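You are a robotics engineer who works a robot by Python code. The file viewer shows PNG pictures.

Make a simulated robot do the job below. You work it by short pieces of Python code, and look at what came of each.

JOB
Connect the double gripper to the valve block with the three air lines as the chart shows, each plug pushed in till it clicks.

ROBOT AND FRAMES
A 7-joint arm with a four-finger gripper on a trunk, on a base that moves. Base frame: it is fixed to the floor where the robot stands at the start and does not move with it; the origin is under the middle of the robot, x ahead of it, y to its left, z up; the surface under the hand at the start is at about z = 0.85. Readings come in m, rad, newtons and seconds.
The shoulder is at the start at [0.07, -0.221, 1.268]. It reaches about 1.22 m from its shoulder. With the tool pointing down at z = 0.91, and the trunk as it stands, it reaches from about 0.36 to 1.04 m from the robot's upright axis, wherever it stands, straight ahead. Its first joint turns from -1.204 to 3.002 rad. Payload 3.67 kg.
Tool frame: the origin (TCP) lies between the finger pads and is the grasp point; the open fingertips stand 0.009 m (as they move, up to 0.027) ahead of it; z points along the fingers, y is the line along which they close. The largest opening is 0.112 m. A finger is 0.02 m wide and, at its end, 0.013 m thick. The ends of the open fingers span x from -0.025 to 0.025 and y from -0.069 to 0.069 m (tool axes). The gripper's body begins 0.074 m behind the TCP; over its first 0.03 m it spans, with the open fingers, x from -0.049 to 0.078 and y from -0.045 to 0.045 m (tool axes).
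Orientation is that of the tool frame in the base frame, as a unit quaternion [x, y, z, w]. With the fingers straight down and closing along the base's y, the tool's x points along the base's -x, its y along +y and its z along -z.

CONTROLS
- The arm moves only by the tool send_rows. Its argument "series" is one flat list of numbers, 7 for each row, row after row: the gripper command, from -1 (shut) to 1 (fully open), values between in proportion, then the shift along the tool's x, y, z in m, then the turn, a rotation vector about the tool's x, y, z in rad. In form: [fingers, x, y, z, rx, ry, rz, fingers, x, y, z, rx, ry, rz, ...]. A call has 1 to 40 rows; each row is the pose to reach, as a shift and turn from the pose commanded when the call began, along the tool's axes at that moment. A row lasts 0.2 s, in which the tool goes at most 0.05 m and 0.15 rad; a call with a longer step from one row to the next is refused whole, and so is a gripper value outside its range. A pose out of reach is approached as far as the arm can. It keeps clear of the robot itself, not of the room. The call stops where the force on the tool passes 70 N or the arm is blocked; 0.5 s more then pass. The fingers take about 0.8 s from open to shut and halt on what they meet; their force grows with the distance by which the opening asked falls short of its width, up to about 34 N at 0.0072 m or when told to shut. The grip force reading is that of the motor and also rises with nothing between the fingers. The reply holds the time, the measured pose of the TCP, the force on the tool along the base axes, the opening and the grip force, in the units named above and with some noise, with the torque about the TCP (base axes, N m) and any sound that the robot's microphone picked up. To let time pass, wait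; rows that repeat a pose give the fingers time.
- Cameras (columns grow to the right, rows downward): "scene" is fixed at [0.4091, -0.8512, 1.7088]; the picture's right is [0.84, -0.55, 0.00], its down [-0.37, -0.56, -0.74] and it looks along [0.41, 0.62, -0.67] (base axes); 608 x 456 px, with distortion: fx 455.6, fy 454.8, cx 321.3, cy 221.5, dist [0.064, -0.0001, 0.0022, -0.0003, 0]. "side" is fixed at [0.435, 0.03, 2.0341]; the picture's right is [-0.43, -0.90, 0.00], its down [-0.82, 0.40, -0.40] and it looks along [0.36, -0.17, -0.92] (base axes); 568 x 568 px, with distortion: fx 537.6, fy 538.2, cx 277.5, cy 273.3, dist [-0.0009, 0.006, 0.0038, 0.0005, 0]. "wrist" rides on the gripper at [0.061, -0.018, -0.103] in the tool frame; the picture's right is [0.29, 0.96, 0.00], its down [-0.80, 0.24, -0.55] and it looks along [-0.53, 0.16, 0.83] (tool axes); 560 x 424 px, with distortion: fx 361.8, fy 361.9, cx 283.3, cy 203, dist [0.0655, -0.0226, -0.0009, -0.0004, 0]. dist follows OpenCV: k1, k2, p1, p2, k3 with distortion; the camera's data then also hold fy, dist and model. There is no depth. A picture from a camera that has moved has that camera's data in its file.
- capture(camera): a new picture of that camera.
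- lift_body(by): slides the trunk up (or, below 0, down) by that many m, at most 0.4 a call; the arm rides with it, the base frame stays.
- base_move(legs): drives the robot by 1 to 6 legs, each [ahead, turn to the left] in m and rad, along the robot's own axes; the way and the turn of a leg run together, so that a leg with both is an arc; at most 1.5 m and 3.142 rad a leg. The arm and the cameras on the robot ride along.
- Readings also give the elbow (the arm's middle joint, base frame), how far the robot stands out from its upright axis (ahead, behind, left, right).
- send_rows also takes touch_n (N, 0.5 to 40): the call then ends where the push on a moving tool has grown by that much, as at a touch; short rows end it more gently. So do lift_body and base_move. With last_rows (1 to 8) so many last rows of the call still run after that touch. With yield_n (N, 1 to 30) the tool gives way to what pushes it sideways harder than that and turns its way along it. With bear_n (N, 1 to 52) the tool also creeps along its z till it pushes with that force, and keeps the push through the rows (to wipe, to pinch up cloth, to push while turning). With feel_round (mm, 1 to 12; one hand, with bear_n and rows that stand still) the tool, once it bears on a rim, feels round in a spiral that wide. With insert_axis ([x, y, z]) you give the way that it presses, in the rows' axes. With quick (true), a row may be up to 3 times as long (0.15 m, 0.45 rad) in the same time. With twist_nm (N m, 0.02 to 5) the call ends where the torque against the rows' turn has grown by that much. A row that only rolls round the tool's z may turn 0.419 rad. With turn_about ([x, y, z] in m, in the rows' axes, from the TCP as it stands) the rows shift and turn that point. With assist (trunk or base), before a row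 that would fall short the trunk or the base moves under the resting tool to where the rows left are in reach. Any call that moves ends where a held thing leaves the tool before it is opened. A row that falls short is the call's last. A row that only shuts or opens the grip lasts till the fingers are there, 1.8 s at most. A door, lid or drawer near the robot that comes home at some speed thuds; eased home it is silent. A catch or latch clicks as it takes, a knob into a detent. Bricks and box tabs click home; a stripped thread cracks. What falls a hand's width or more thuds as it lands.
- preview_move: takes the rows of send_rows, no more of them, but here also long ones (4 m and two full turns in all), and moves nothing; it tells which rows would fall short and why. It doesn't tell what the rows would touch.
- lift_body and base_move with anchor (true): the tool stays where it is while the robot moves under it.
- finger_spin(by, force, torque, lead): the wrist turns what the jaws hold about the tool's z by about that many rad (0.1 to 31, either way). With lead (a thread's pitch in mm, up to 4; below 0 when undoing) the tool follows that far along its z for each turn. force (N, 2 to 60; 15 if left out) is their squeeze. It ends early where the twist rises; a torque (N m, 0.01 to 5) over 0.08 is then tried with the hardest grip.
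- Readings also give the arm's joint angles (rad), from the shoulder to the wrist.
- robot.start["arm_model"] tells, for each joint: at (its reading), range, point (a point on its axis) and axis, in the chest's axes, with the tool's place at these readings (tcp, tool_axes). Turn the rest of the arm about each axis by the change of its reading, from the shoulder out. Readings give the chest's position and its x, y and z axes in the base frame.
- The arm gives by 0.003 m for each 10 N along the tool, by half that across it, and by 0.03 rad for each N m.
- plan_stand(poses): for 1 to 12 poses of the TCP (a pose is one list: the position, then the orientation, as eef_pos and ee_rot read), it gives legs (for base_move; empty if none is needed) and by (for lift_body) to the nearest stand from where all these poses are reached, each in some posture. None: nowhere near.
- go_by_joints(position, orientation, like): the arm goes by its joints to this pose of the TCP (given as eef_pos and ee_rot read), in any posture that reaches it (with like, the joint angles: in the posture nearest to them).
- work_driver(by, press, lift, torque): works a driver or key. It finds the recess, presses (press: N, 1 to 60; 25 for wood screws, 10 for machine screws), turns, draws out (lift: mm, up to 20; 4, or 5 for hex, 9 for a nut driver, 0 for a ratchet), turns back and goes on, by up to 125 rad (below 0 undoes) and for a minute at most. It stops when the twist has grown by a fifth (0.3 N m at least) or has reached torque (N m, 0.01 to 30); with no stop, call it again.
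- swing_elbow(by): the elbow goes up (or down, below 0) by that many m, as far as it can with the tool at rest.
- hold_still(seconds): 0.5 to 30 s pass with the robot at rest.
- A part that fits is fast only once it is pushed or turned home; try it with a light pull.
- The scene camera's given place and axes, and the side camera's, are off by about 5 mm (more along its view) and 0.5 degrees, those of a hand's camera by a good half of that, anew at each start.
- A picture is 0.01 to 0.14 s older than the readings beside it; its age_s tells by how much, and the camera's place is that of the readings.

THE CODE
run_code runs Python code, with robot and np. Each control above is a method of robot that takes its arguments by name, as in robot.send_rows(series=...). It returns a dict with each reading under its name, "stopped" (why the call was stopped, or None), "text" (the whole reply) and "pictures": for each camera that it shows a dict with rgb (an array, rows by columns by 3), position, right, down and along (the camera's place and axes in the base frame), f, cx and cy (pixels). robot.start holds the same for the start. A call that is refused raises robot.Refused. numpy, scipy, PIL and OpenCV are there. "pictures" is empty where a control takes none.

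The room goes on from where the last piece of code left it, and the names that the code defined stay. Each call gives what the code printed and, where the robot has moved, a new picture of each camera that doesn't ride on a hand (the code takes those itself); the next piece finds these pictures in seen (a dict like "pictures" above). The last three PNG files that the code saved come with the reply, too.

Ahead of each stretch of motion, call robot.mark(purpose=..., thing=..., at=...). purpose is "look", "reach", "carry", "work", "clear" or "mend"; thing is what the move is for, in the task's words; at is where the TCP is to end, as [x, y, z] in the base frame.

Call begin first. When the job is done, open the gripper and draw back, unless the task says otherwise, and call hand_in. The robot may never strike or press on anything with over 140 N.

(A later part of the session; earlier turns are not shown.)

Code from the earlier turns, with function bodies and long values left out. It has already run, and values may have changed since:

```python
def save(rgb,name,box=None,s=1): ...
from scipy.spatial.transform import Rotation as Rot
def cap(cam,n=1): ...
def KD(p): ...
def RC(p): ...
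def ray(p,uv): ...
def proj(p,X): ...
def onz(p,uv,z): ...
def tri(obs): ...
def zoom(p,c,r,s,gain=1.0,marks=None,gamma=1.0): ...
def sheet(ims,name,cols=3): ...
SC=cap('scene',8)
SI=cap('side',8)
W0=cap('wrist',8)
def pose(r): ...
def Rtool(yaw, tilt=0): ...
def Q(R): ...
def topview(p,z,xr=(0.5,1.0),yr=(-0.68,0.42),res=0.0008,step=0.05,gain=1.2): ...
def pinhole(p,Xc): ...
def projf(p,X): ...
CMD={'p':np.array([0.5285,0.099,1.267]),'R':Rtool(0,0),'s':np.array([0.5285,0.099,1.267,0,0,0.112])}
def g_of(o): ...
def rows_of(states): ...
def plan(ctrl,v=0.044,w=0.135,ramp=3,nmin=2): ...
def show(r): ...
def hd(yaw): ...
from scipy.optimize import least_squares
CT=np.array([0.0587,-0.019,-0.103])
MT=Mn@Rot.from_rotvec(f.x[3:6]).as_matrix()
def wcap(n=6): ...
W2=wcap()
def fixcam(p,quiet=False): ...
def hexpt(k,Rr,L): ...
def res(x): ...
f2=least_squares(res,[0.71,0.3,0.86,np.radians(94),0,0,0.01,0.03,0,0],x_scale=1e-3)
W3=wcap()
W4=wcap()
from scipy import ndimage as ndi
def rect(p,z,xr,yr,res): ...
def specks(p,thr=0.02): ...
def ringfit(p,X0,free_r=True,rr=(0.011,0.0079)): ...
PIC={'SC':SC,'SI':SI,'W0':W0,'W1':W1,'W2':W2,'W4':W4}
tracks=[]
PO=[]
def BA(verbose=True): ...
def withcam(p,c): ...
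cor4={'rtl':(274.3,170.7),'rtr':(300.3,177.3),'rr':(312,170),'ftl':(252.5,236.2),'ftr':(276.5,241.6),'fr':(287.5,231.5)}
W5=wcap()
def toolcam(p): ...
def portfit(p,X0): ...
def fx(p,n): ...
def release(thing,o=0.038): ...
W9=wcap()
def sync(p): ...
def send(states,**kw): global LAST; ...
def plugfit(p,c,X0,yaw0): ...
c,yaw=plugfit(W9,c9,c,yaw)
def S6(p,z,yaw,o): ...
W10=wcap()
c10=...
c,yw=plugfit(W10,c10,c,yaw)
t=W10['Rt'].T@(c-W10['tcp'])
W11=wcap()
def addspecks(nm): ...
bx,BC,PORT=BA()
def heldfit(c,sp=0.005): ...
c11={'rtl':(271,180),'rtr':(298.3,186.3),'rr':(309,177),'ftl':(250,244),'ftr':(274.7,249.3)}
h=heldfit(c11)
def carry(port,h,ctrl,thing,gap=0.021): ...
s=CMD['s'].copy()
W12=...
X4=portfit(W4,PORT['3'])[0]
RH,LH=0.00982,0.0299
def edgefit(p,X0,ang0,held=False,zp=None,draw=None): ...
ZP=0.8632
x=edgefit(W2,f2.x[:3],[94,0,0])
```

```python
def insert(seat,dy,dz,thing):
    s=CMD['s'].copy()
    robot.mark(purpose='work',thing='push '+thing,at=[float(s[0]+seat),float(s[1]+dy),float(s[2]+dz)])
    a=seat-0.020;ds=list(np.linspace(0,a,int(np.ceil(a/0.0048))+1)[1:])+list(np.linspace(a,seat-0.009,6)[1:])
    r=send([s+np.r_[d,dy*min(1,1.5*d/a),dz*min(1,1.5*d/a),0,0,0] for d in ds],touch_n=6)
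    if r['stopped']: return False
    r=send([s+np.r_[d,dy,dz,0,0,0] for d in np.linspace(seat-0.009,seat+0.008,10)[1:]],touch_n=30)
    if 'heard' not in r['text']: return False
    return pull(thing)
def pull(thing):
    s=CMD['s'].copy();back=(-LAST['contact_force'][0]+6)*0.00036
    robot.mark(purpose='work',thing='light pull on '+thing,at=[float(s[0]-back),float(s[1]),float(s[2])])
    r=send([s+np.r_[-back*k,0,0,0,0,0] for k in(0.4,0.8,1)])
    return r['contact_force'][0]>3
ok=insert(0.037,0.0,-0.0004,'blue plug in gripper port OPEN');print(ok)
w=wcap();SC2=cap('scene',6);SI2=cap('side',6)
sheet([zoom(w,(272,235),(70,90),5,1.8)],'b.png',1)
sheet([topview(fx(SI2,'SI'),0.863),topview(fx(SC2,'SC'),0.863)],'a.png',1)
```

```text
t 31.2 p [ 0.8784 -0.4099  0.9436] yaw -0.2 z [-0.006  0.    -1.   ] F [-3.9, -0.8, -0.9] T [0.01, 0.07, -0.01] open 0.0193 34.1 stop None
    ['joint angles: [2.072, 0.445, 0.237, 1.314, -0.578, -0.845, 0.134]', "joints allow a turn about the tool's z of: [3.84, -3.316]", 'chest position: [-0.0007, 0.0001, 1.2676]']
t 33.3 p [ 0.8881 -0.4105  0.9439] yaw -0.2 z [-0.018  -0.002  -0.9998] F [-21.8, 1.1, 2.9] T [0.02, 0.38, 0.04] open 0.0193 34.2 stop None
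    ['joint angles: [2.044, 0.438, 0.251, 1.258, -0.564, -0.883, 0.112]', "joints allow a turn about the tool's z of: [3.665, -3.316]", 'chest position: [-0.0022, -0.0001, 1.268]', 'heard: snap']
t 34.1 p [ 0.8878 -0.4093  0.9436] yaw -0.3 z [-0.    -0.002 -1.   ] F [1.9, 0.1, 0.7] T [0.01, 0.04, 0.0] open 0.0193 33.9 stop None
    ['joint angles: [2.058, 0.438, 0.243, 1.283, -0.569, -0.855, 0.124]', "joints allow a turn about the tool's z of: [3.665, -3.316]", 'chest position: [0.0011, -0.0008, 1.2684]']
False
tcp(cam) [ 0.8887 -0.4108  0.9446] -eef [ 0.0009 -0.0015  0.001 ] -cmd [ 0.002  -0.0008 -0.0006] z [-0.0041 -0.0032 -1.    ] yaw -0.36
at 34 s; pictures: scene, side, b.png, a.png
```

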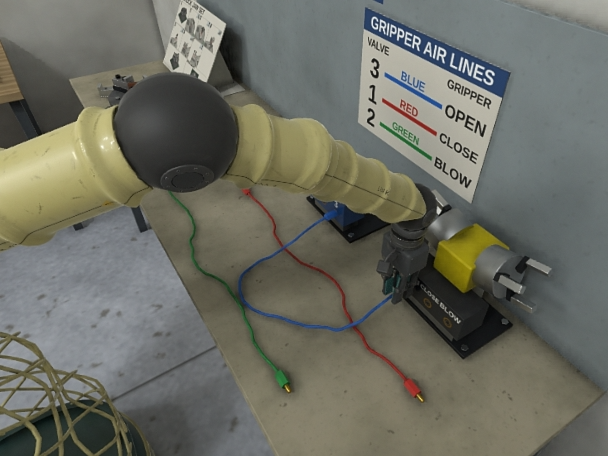

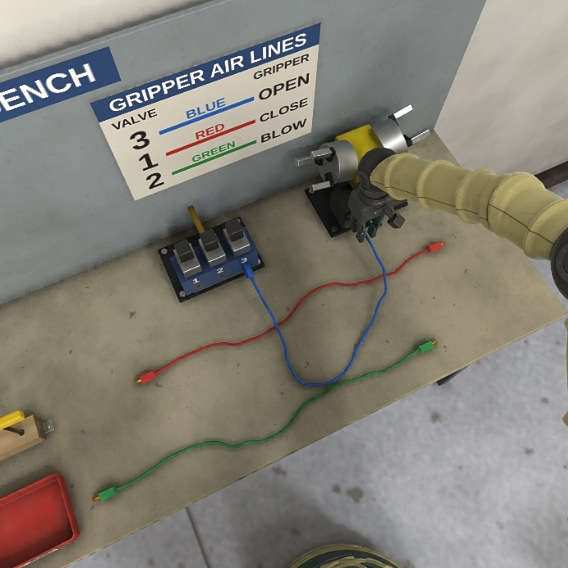

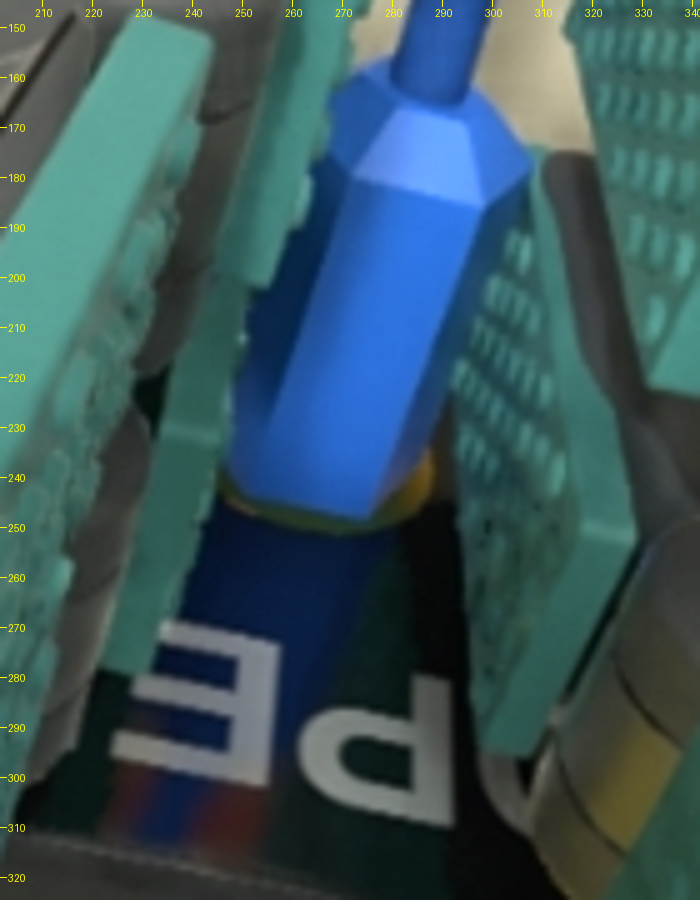

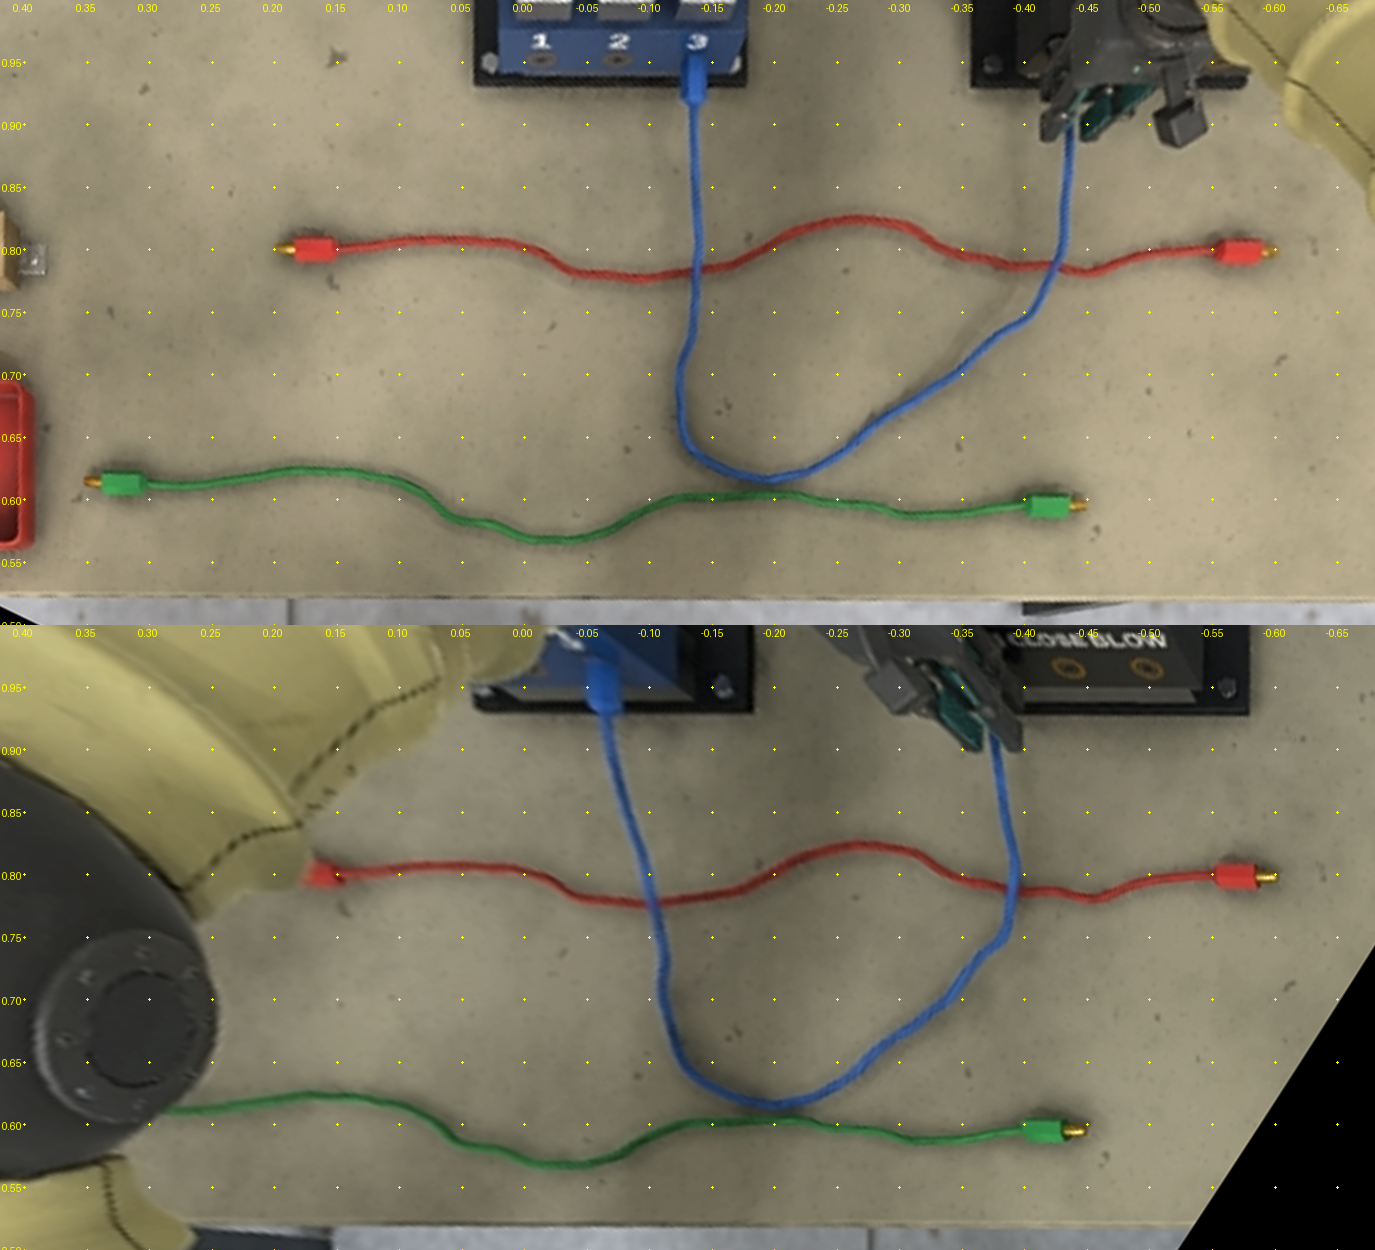

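```python
def pull(thing):
    s=CMD['s'].copy();back=(-LAST['contact_force'][0]+8)*0.00040
    robot.mark(purpose='work',thing='light pull on '+thing,at=[float(s[0]-back),float(s[1]),float(s[2])])
    r=send([s+np.r_[-back*k,0,0,0,0,0] for k in(0.4,0.8,1)])
    return r['contact_force'][0]>4.5
s=CMD['s'].copy();r=send([s+np.r_[-0.002,0,0,0,0,0]])
w=wcap()
sheet([zoom(w,(272,235),(70,90),4,1.8)],'c.png',1)
def reach(c,yaw,ctrl,thing,zh=0.915):
    G=c-0.0155*hd(yaw);G[2]=0.8788
    st=plan(ctrl(G)+[[G[0],G[1],zh,yaw,0,0.038]])
    pv=robot.preview_move(series=rows_of(st))['text'];print(len(st),pv);assert 'every row' in pv
    robot.mark(purpose='reach',thing=thing,at=[float(v) for v in G])
    send(st);w=wcap()
    x=edgefit(w,c,[yaw,0,0]);print('tool',w['Rt'].T@(x[:3]-w['tcp']))
    sheet([zoom(w,(280,212),(280,212),2,1.2,marks=edgefit.marks)],'a.png',1)
    return w,x
if r['contact_force'][0]>4.5:
    c,e=tri([(fx(SC,'SC'),(411.7,387.4)),(fx(SI,'SI'),(434.3,246.4))]);print(c,e);c[2]=ZP
    release('blue plug in gripper port OPEN');s=CMD['s'].copy();yaw=-89.5
    W13,x=reach(c,yaw,lambda G:[[0.88,s[1],1.02,0,0,0.038],[G[0],G[1],1.01,yaw,0,0.038]],'red air line, plug for CLOSE')
```

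```text
t 34.5 p [ 0.8876 -0.4092  0.9433] yaw -0.3 z [ 0.002 -0.002 -1.   ] F [6.5, -1.6, 1.1] T [-0.06, -0.12, -0.09] open 0.0193 33.8 stop None
    ['joint angles: [2.061, 0.44, 0.239, 1.288, -0.571, -0.846, 0.127]', "joints allow a turn about the tool's z of: [3.665, -3.316]", 'chest position: [0.0015, -0.0009, 1.2684]']
tcp(cam) [ 0.8877 -0.4118  0.944 ] -eef [ 0.0001 -0.0026  0.0007] -cmd [ 0.003  -0.0018 -0.0012] z [ 0.0035 -0.0031 -1.    ] yaw -0.52
[ 0.7986 -0.5705  0.8656] [array([ 0.1, -0.1]), array([0. , 0.1])]
t 36.5 p [ 0.8861 -0.4115  0.9435] yaw 0.1 z [ 0.004  0.    -1.   ] F [0.0, 1.0, -0.6] T [-0.01, -0.01, -0.02] open 0.0378 0.0 stop None
    ['joint angles: [2.063, 0.442, 0.241, 1.293, -0.572, -0.846, 0.119]', "joints allow a turn about the tool's z of: [3.665, -3.316]", 'chest position: [0.0009, -0.0009, 1.2684]']
15 every row is in reach
t 40.0 p [ 0.7985 -0.5551  0.9147] yaw -89.7 z [ 0.0014  0.0014 -1.    ] F [0.8, 0.6, 0.1] T [0.02, 0.02, 0.01] open 0.0378 0.2 stop None
    ['joint angles: [2.131, 0.431, -0.147, 1.403, -0.15, -0.677, 1.237]', "joints allow a turn about the tool's z of: [2.443, -4.712]", 'chest position: [0.0009, -0.0005, 1.2684]']
tcp(cam) [ 0.7994 -0.5538  0.9147] -eef [0.0009 0.0013 0.    ] -cmd [ 0.001   0.0012 -0.0003] z [ 0.0038  0.0011 -1.    ] yaw -89.68
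edgefit [ 0.7989 -0.5686  0.8638] [-91.3   0.1   0.1] sd [0.07 0.29 0.48] n 36 rms 0.09
tool [-0.0149 -0.0008  0.0509]
at 40 s; pictures: scene, side, c.png, a.png
```

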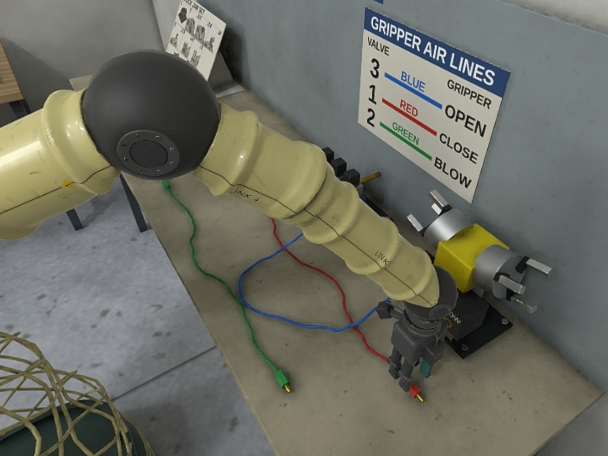

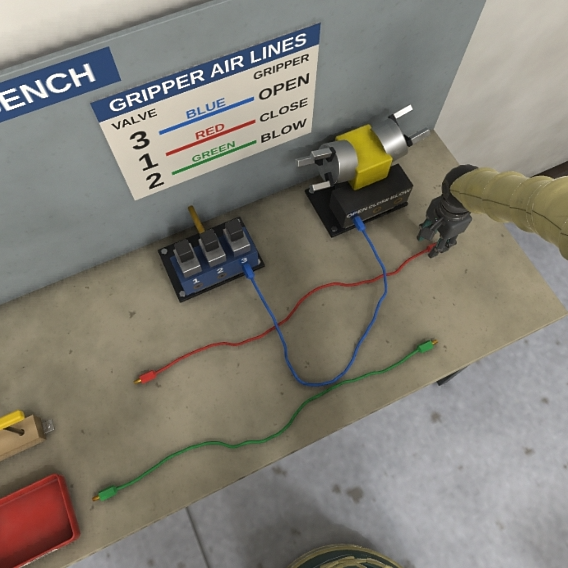

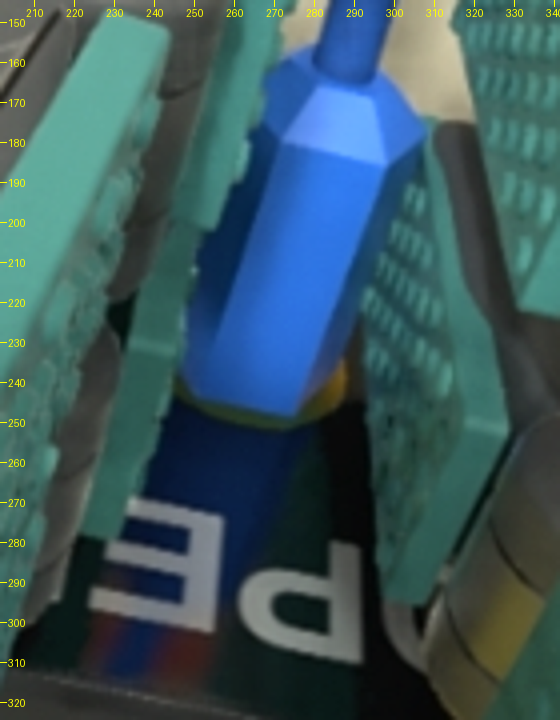

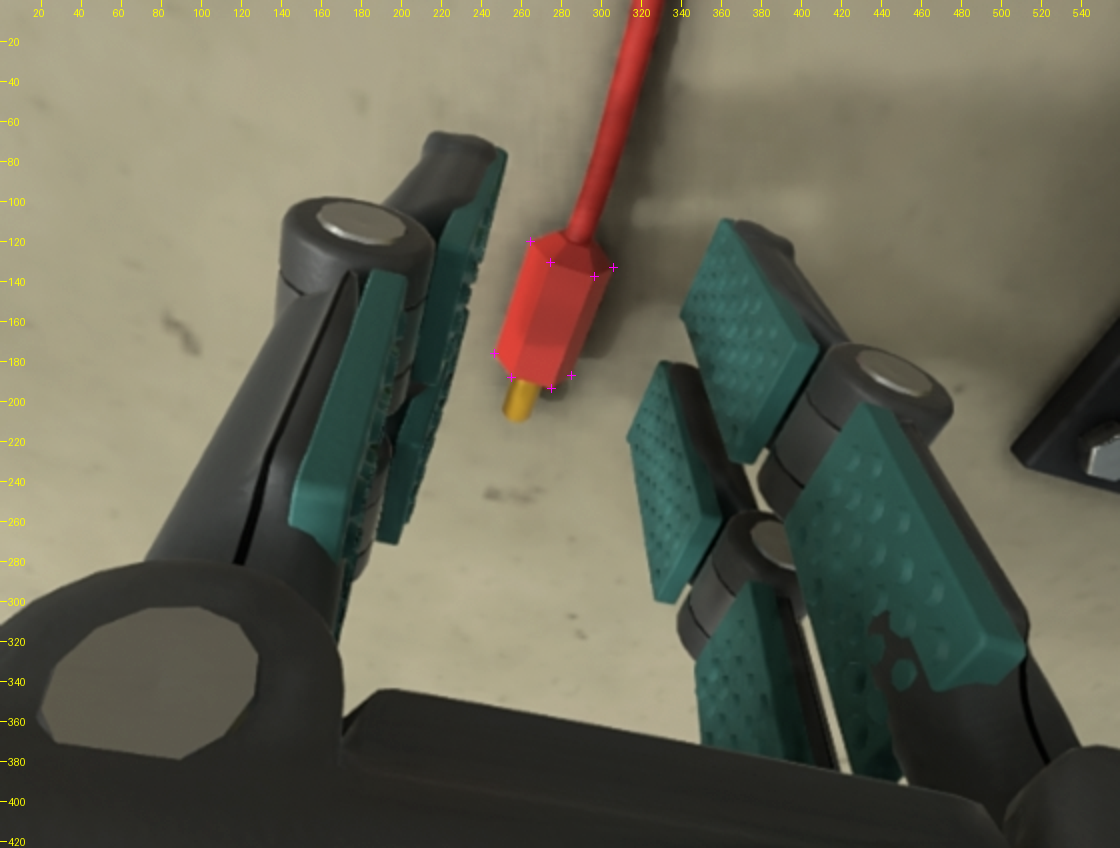

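```python
def grasp(w,x,depth=0.0145):
    yaw=np.degrees(x[3]);G=x[:3]-0.0155*hd(yaw)+[0,0,depth]
    e=CMD['s'].copy();e[:3]+=G-w['tcp'];e[3]=yaw
    m=e.copy();m[2]+=0.015
    st=list(plan([m,e],v=0.025));z=e.copy();z[5]=0
    send(st+[e,z,z,z]);w=wcap()
    h=edgefit(toolcam(w),[0.0155,0,-depth],[0,0,0],True)
    sheet([zoom(w,(285,185),(90,90),5,1.5,marks=edgefit.marks)],'c.png',1)
    return w,h
W14,h=grasp(W13,x)
```

```text
t 42.0 p [ 0.7979 -0.5538  0.8773] yaw -91.1 z [ 0.0014  0.0014 -1.    ] F [0.0, -0.2, -0.6] T [0.02, 0.03, 0.0] open 0.0198 33.5 stop None
    ['mean force: [0.05, -0.32, 0.18]', 'joint angles: [2.072, 0.433, -0.136, 1.382, -0.129, -0.646, 1.25]', "joints allow a turn about the tool's z of: [2.443, -4.887]", 'chest position: [0.0009, -0.0008, 1.2684]']
tcp(cam) [ 0.7975 -0.5558  0.8772] -eef [-0.0004 -0.002  -0.0001] -cmd [-0.0008 -0.0015 -0.0014] z [-0.0018  0.0041 -1.    ] yaw -91.31
edgefit [ 0.015  -0.0002 -0.0137] [-0.3  0.3  0.7] sd [0.42 0.13 0.56] n 33 rms 0.54
at 42 s; pictures: scene, side, c.png
```

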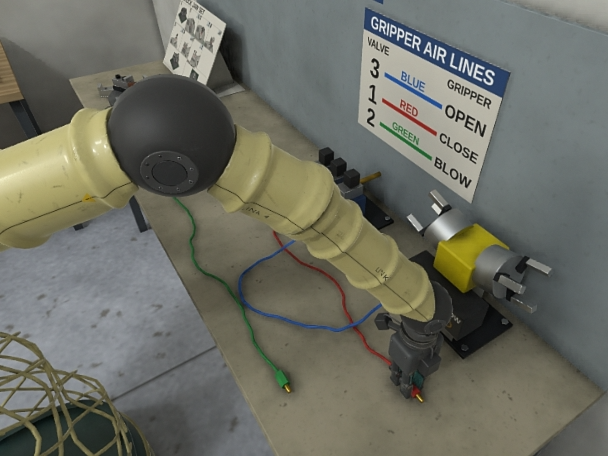

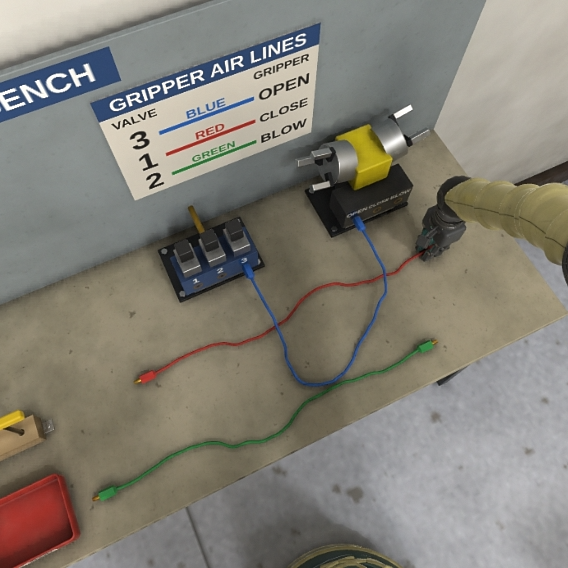

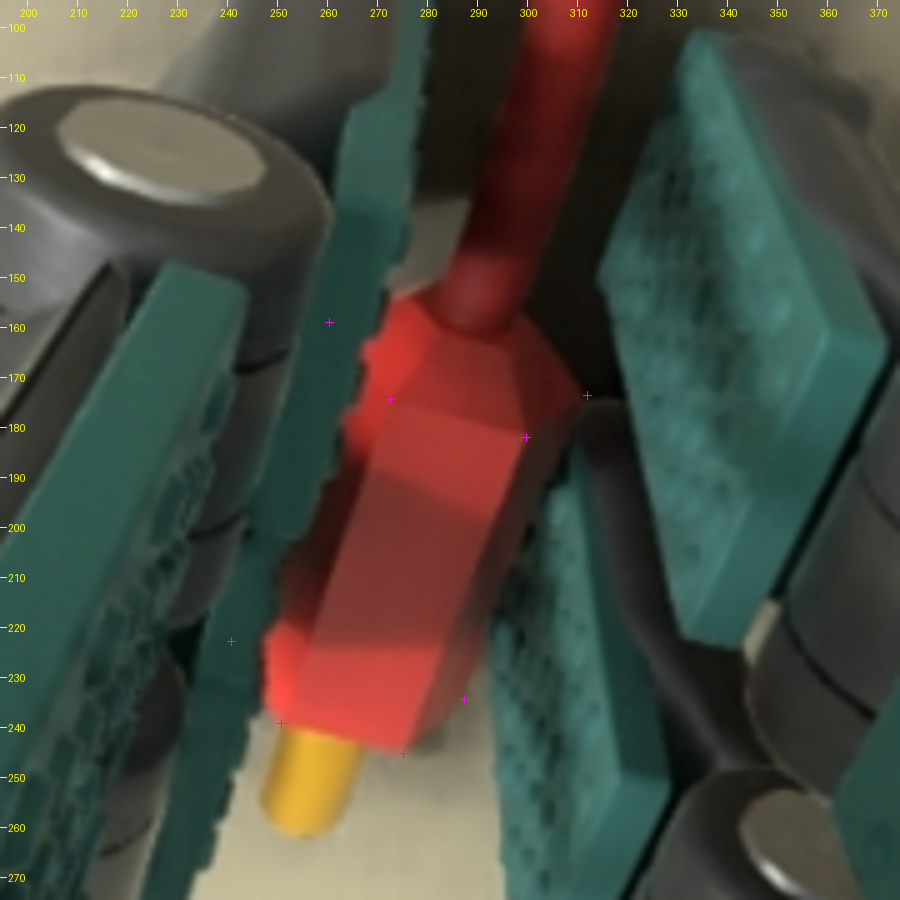

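```python
def ht(h): return np.array([-h[0]-0.0007,h[1],-h[2]+0.001])
s=CMD['s'].copy()
W15,X=carry('C',ht(h),lambda E:[[s[0],s[1],0.94,s[3]+8,0,0],[0.81,E[1]-0.02,0.95,0,0,0]],'red air line plug to gripper port CLOSE',gap=0.024)
h2=edgefit(toolcam(W15),h[:3],[0,0,0],True)
sheet([zoom(W15,(265,245),(75,100),6,1.6,marks=edgefit.marks)],'b.png',1)
```

```text
15 every row is in reach
t 45.6 p [ 0.8504 -0.4671  0.943 ] yaw -0.1 z [ 0.006  0.002 -1.   ] F [-0.3, 0.9, -0.4] T [0.01, -0.05, -0.02] open 0.0198 33.8 stop None
    ['joint angles: [2.114, 0.524, 0.194, 1.363, -0.607, -0.815, 0.082]', "joints allow a turn about the tool's z of: [3.84, -3.316]", 'chest position: [0.0009, -0.001, 1.2679]']
tcp(cam) [ 0.8502 -0.4669  0.9431] -eef [-0.0002  0.0002  0.0001] -cmd [ 0.0002  0.0006 -0.0012] z [ 0.0047  0.0006 -1.    ] yaw -0.13
port [ 0.9217 -0.4678  0.9276] [240.3332 292.7581] [0.0111 0.0078] tool [-0.0714 -0.0008  0.0158]
edgefit [ 0.015  -0.0006 -0.0134] [-0.6  0.2 -1.1] sd [0.42 0.13 0.55] n 32 rms 0.28
at 46 s; pictures: scene, side, b.png
```

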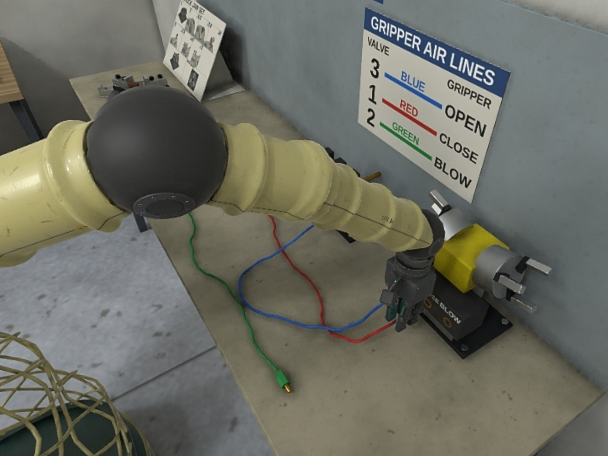

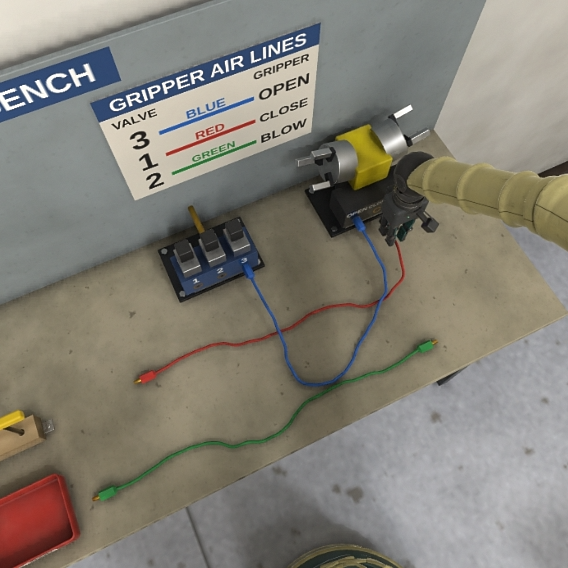

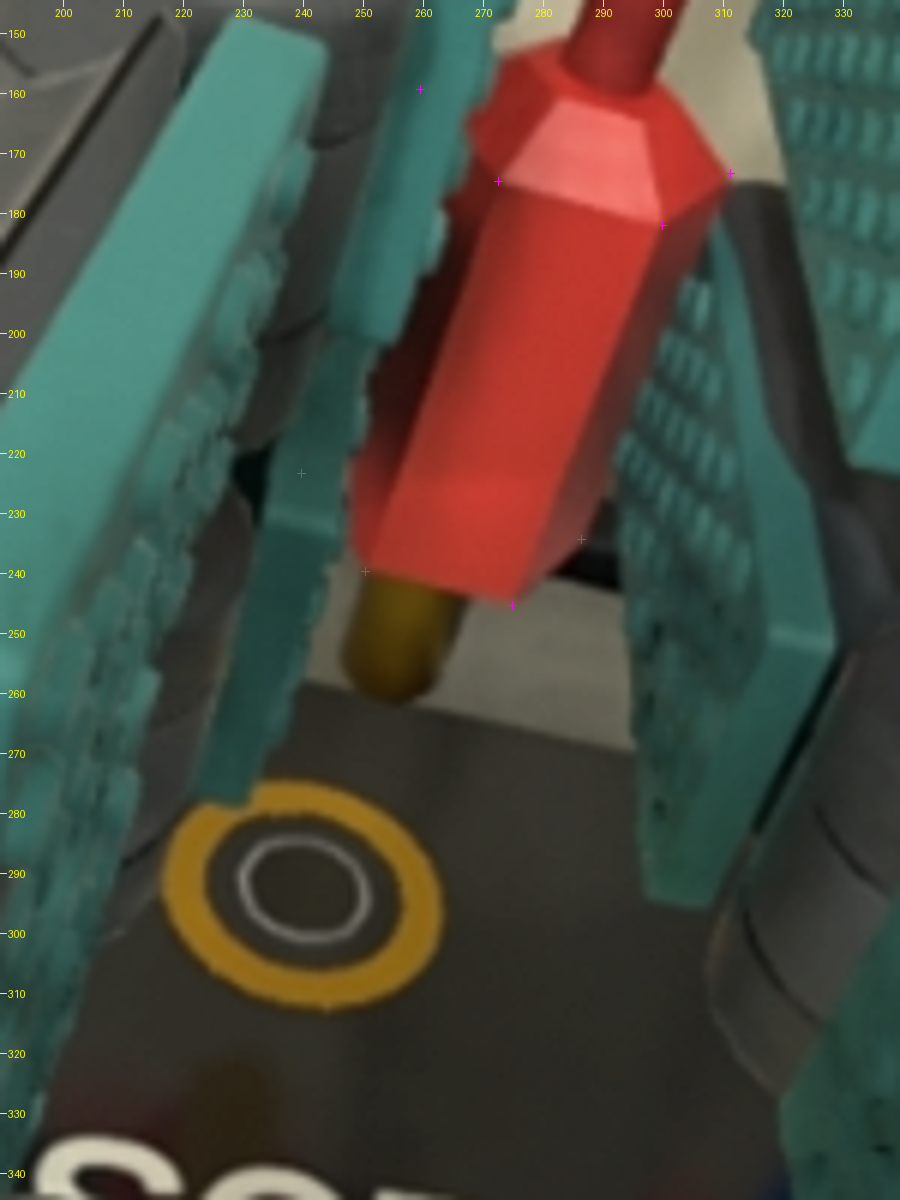

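```python
def go_in(w,X,h,thing):
    d=X-w['tcp']-w['Rt']@np.array([-h[0]-0.016,h[1],-h[2]+0.0015]);print('seat,dy,dz',d)
    assert abs(d[1])<0.004 and abs(d[2])<0.004
    ok=insert(d[0],d[1],d[2],thing);print(ok)
    w=wcap();sheet([zoom(w,(272,235),(70,90),4,1.8)],'b.png',1)
    return ok
ok=go_in(W15,X,h2,'red plug in gripper port CLOSE')
SI3=cap('side',6)
sheet([topview(fx(SI3,'SI'),0.863)],'a.png',1)
sheet([zoom(SI3,(147,377),18,12),zoom(SI,(147,377),18,12)],'c.png',2)
```

```text
seat,dy,dz [ 0.0404 -0.0003 -0.0007]
t 48.0 p [ 0.8813 -0.4684  0.9433] yaw -0.2 z [ 0.006  0.002 -1.   ] F [-3.6, 0.9, 1.3] T [0.0, -0.01, 0.03] open 0.0198 33.4 stop None
    ['joint angles: [2.058, 0.506, 0.225, 1.257, -0.578, -0.866, 0.049]', "joints allow a turn about the tool's z of: [3.84, -3.316]", 'chest position: [0.0003, -0.0007, 1.2674]']
t 50.1 p [ 0.8906 -0.4677  0.9432] yaw -0.1 z [-0.008  0.002 -1.   ] F [-22.8, 2.6, 7.0] T [0.07, 0.2, -0.01] open 0.0198 33.5 stop None
    ['joint angles: [2.026, 0.503, 0.255, 1.201, -0.579, -0.911, 0.038]', "joints allow a turn about the tool's z of: [3.665, -3.316]", 'chest position: [-0.0018, 0.0004, 1.2669]', 'heard: snap']
t 50.9 p [ 0.8899 -0.4682  0.9426] yaw -0.2 z [ 0.012  -0.     -0.9999] F [6.6, -5.3, 2.8] T [-0.1, -0.21, -0.17] open 0.0198 34.0 stop None
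    ['joint angles: [2.046, 0.506, 0.241, 1.232, -0.588, -0.874, 0.056]', "joints allow a turn about the tool's z of: [3.84, -3.316]", 'chest position: [0.0008, -0.0003, 1.2667]']
True
tcp(cam) [ 0.8896 -0.4684  0.9428] -eef [-0.0003 -0.0002  0.0002] -cmd [ 0.0035 -0.0006 -0.0008] z [ 0.0102 -0.0015 -0.9999] yaw -0.39
at 51 s; pictures: scene, side, b.png, a.png, c.png
```

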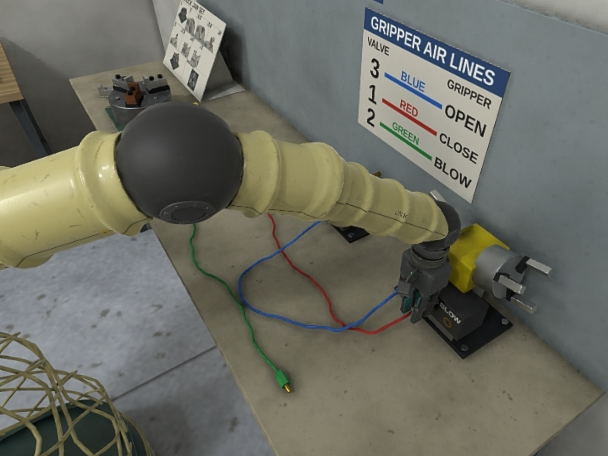

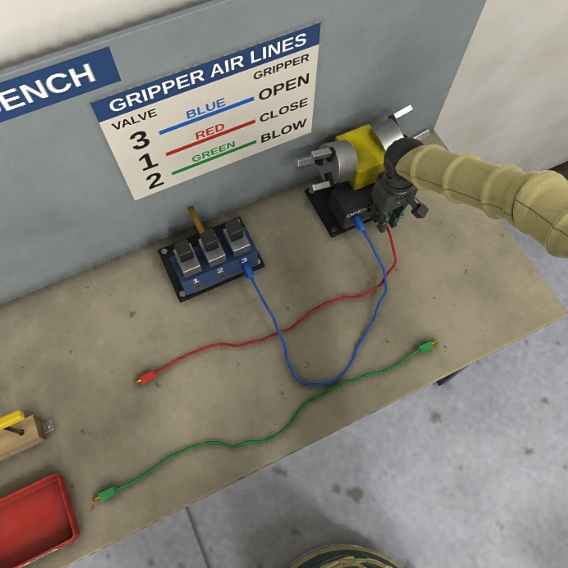

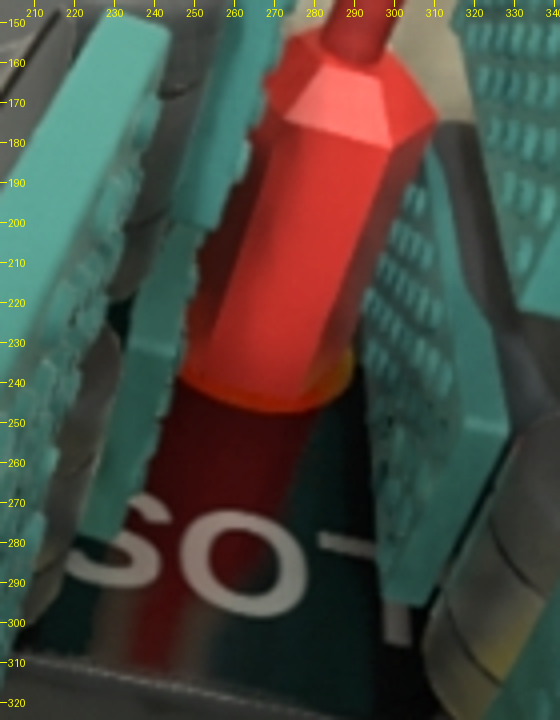

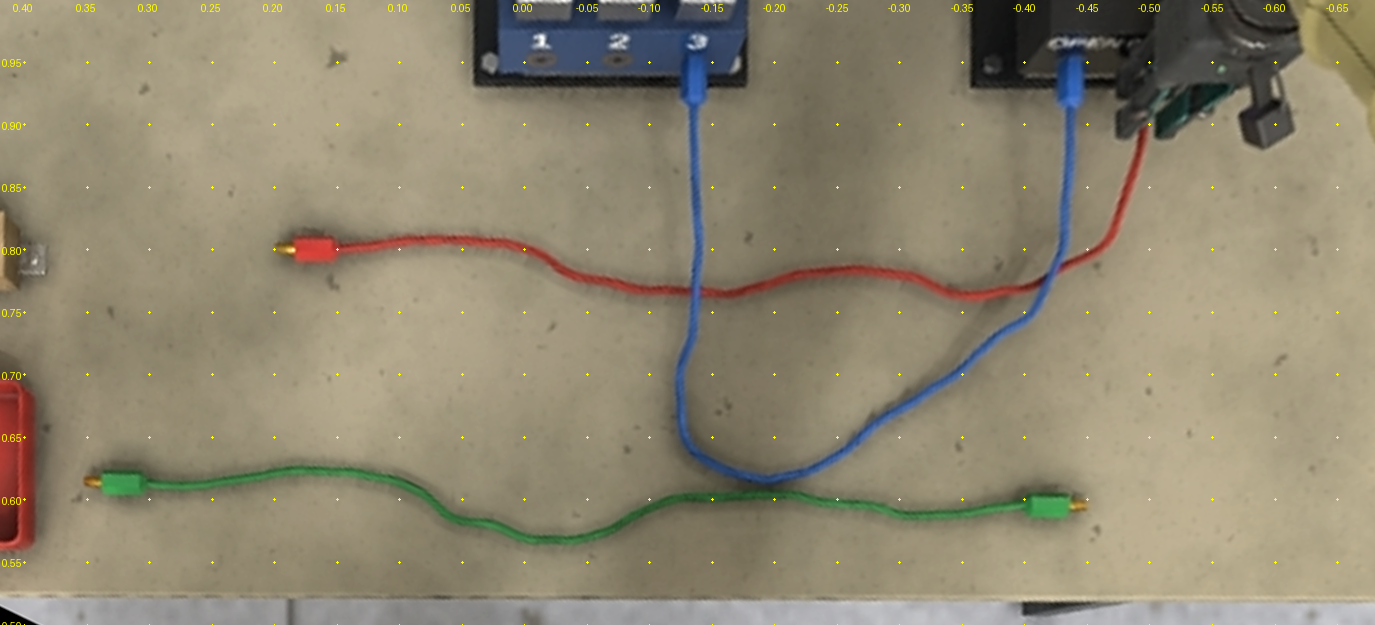

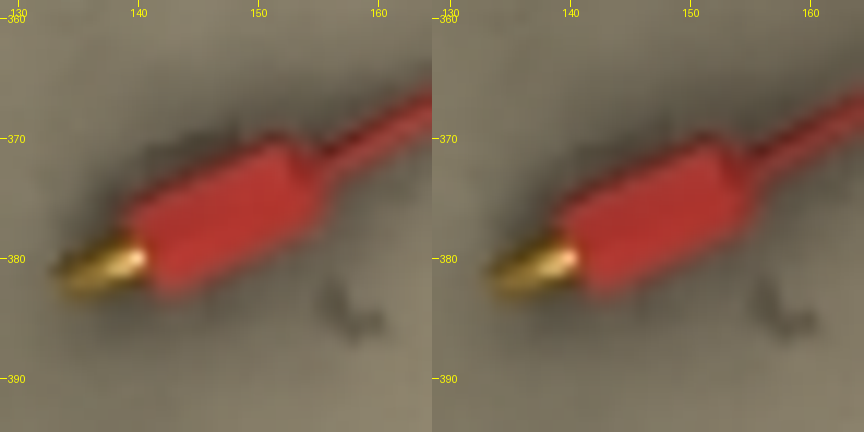

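```python
c=onz(fx(SI,'SI'),(147,376.3),ZP);print(c);yaw=90
release('red plug in gripper port CLOSE');s=CMD['s'].copy()
W16,x=reach(c,yaw,lambda G:[[0.875,s[1],1.04,0,0,0.038],[0.80,s[1]+0.06,1.04,15,0,0.038],[G[0],G[1],1.04,yaw,0,0.038]],'red air line, plug for valve 1')
```

```text
[0.8012 0.1689 0.8632]
t 52.1 p [ 0.8874 -0.4676  0.9424] yaw 0.1 z [ 0.    -0.004 -1.   ] F [-0.1, 0.0, 0.1] T [0.01, -0.01, 0.02] open 0.0379 0.0 stop None
    ['joint angles: [2.046, 0.506, 0.241, 1.232, -0.586, -0.887, 0.045]', "joints allow a turn about the tool's z of: [3.84, -3.316]", 'chest position: [0.0003, -0.0002, 1.2668]']
19 every row is in reach
t 56.3 p [0.8041 0.1525 0.9144] yaw 89.8 z [ 0.0028 -0.0028 -1.    ] F [0.0, 0.5, 0.5] T [0.01, 0.01, 0.04] open 0.0379 0.0 stop None
    ['joint angles: [1.925, -0.084, 0.705, 1.328, -0.857, -0.89, -0.585]', "joints allow a turn about the tool's z of: [2.269, -2.618]", 'chest position: [-0.0006, -0.0, 1.2666]']
tcp(cam) [0.8036 0.1519 0.9149] -eef [-0.0005 -0.0006  0.0005] -cmd [ 0.0024 -0.0015 -0.0001] z [ 0.0022 -0.0012 -1.    ] yaw 89.74
edgefit [0.8038 0.1676 0.8645] [89.4  0.4  0.1] sd [0.07 0.3  0.48] n 33 rms 0.09
tool [-0.0159 -0.      0.0503]
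at 56 s; pictures: scene, side, a.png
```

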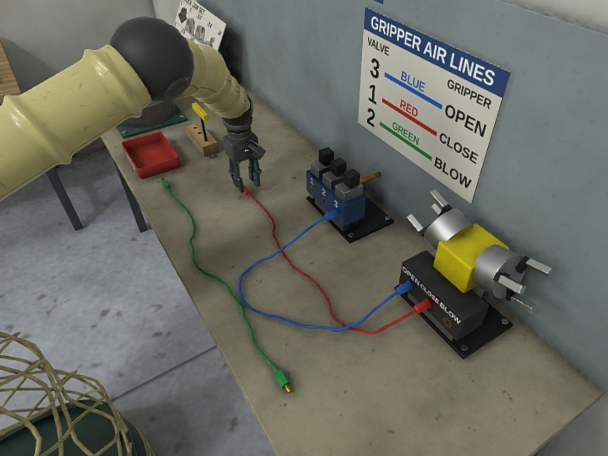

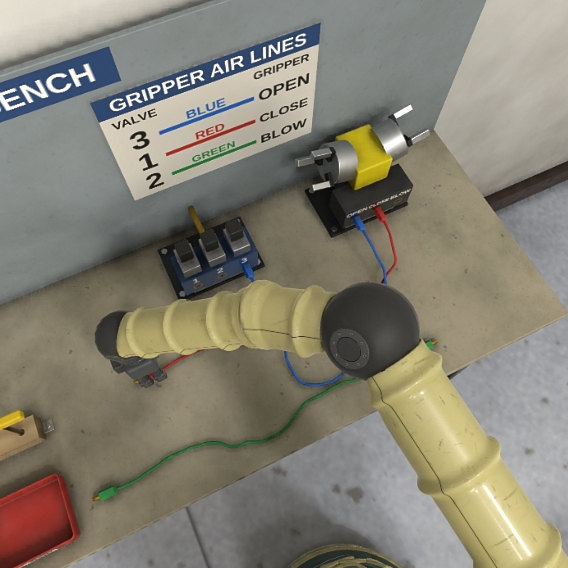

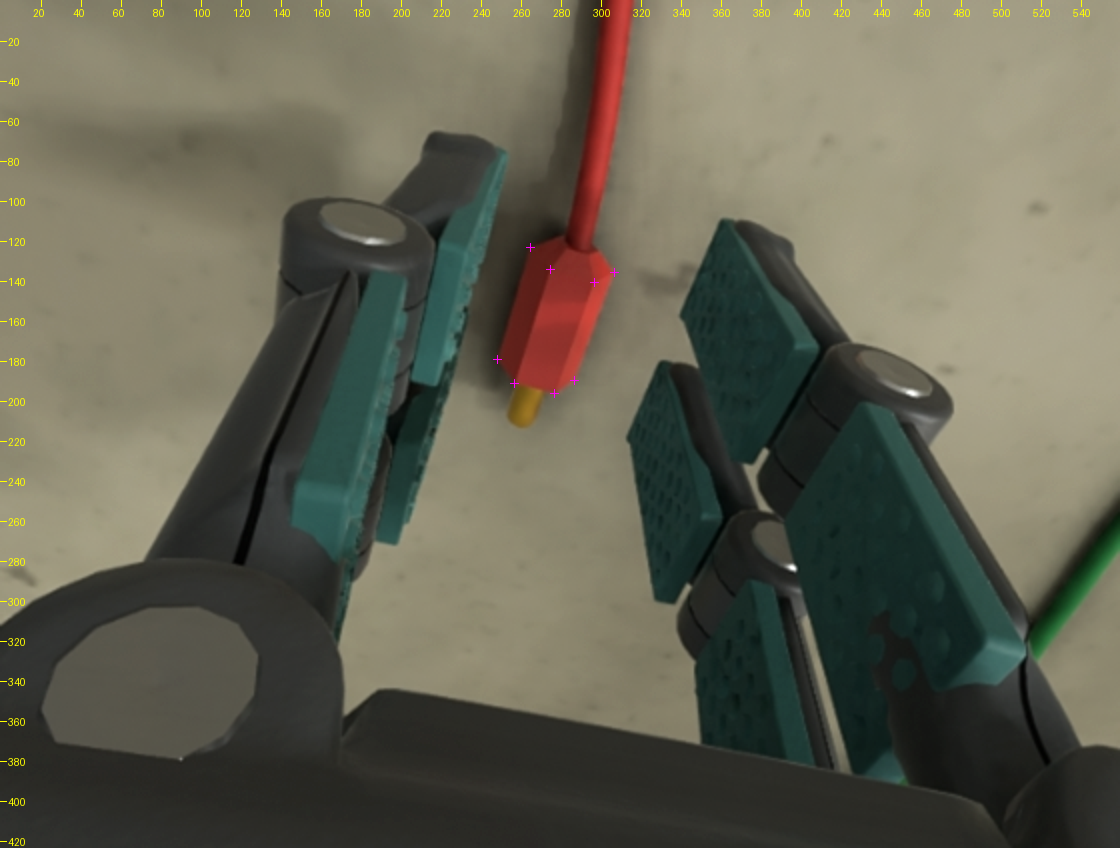

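```python
W17,h=grasp(W16,x)
assert 0.0165<LAST['opening']<0.021 and abs(h[0]-0.015)<0.003
s=CMD['s'].copy()
W18,X=carry('1',ht(h),lambda E:[[s[0],s[1]-0.01,0.95,s[3]-10,0,0],[0.80,E[1]+0.02,0.955,0,0,0]],'red air line plug to valve port 1',gap=0.024)
h2=edgefit(toolcam(W18),h[:3],[0,0,0],True)
sheet([zoom(W18,(265,255),(75,110),5,1.6,marks=edgefit.marks)],'b.png',1)
```

```text
t 58.2 p [0.8027 0.1514 0.8769] yaw 89.5 z [-0.0014 -0.0014 -1.    ] F [0.0, 0.5, -0.4] T [0.01, 0.08, 0.04] open 0.0193 34.0 stop None
    ['mean force: [-0.13, -0.13, 0.26]', 'joint angles: [1.88, -0.103, 0.677, 1.304, -0.862, -0.855, -0.576]', "joints allow a turn about the tool's z of: [2.269, -2.618]", 'chest position: [-0.0009, -0.0001, 1.2666]']
tcp(cam) [0.8031 0.1531 0.8775] -eef [0.0004 0.0017 0.0006] -cmd [ 0.0018 -0.0005 -0.0017] z [ 0.0011 -0.0032 -1.    ] yaw 89.21
edgefit [ 0.0148 -0.0005 -0.0135] [-0.1  0.8 -1. ] sd [0.46 0.14 0.6 ] n 33 rms 0.42
15 every row is in reach
t 61.7 p [ 0.8527 -0.0101  0.9413] yaw -0.1 z [ 0.002 -0.002 -1.   ] F [0.1, -0.3, -0.4] T [-0.03, 0.01, 0.03] open 0.0197 33.9 stop None
    ['joint angles: [2.073, -0.045, 0.375, 1.386, -0.454, -0.764, 0.565]', "joints allow a turn about the tool's z of: [2.094, -3.84]", 'chest position: [-0.0011, -0.0001, 1.2663]']
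tcp(cam) [ 0.8532 -0.0098  0.9424] -eef [0.0005 0.0003 0.0011] -cmd [ 0.0016  0.0006 -0.0016] z [ 0.002  -0.0037 -1.    ] yaw -0.17
port [ 0.9244 -0.0101  0.9292] [241.2777 297.0305] [0.011  0.0079] tool [-0.0712 -0.0001  0.0133]
edgefit [ 0.0151 -0.0004 -0.0137] [ 0.1  0.1 -0.8] sd [0.42 0.13 0.56] n 32 rms 0.35
at 62 s; pictures: scene, side, c.png, b.png
```

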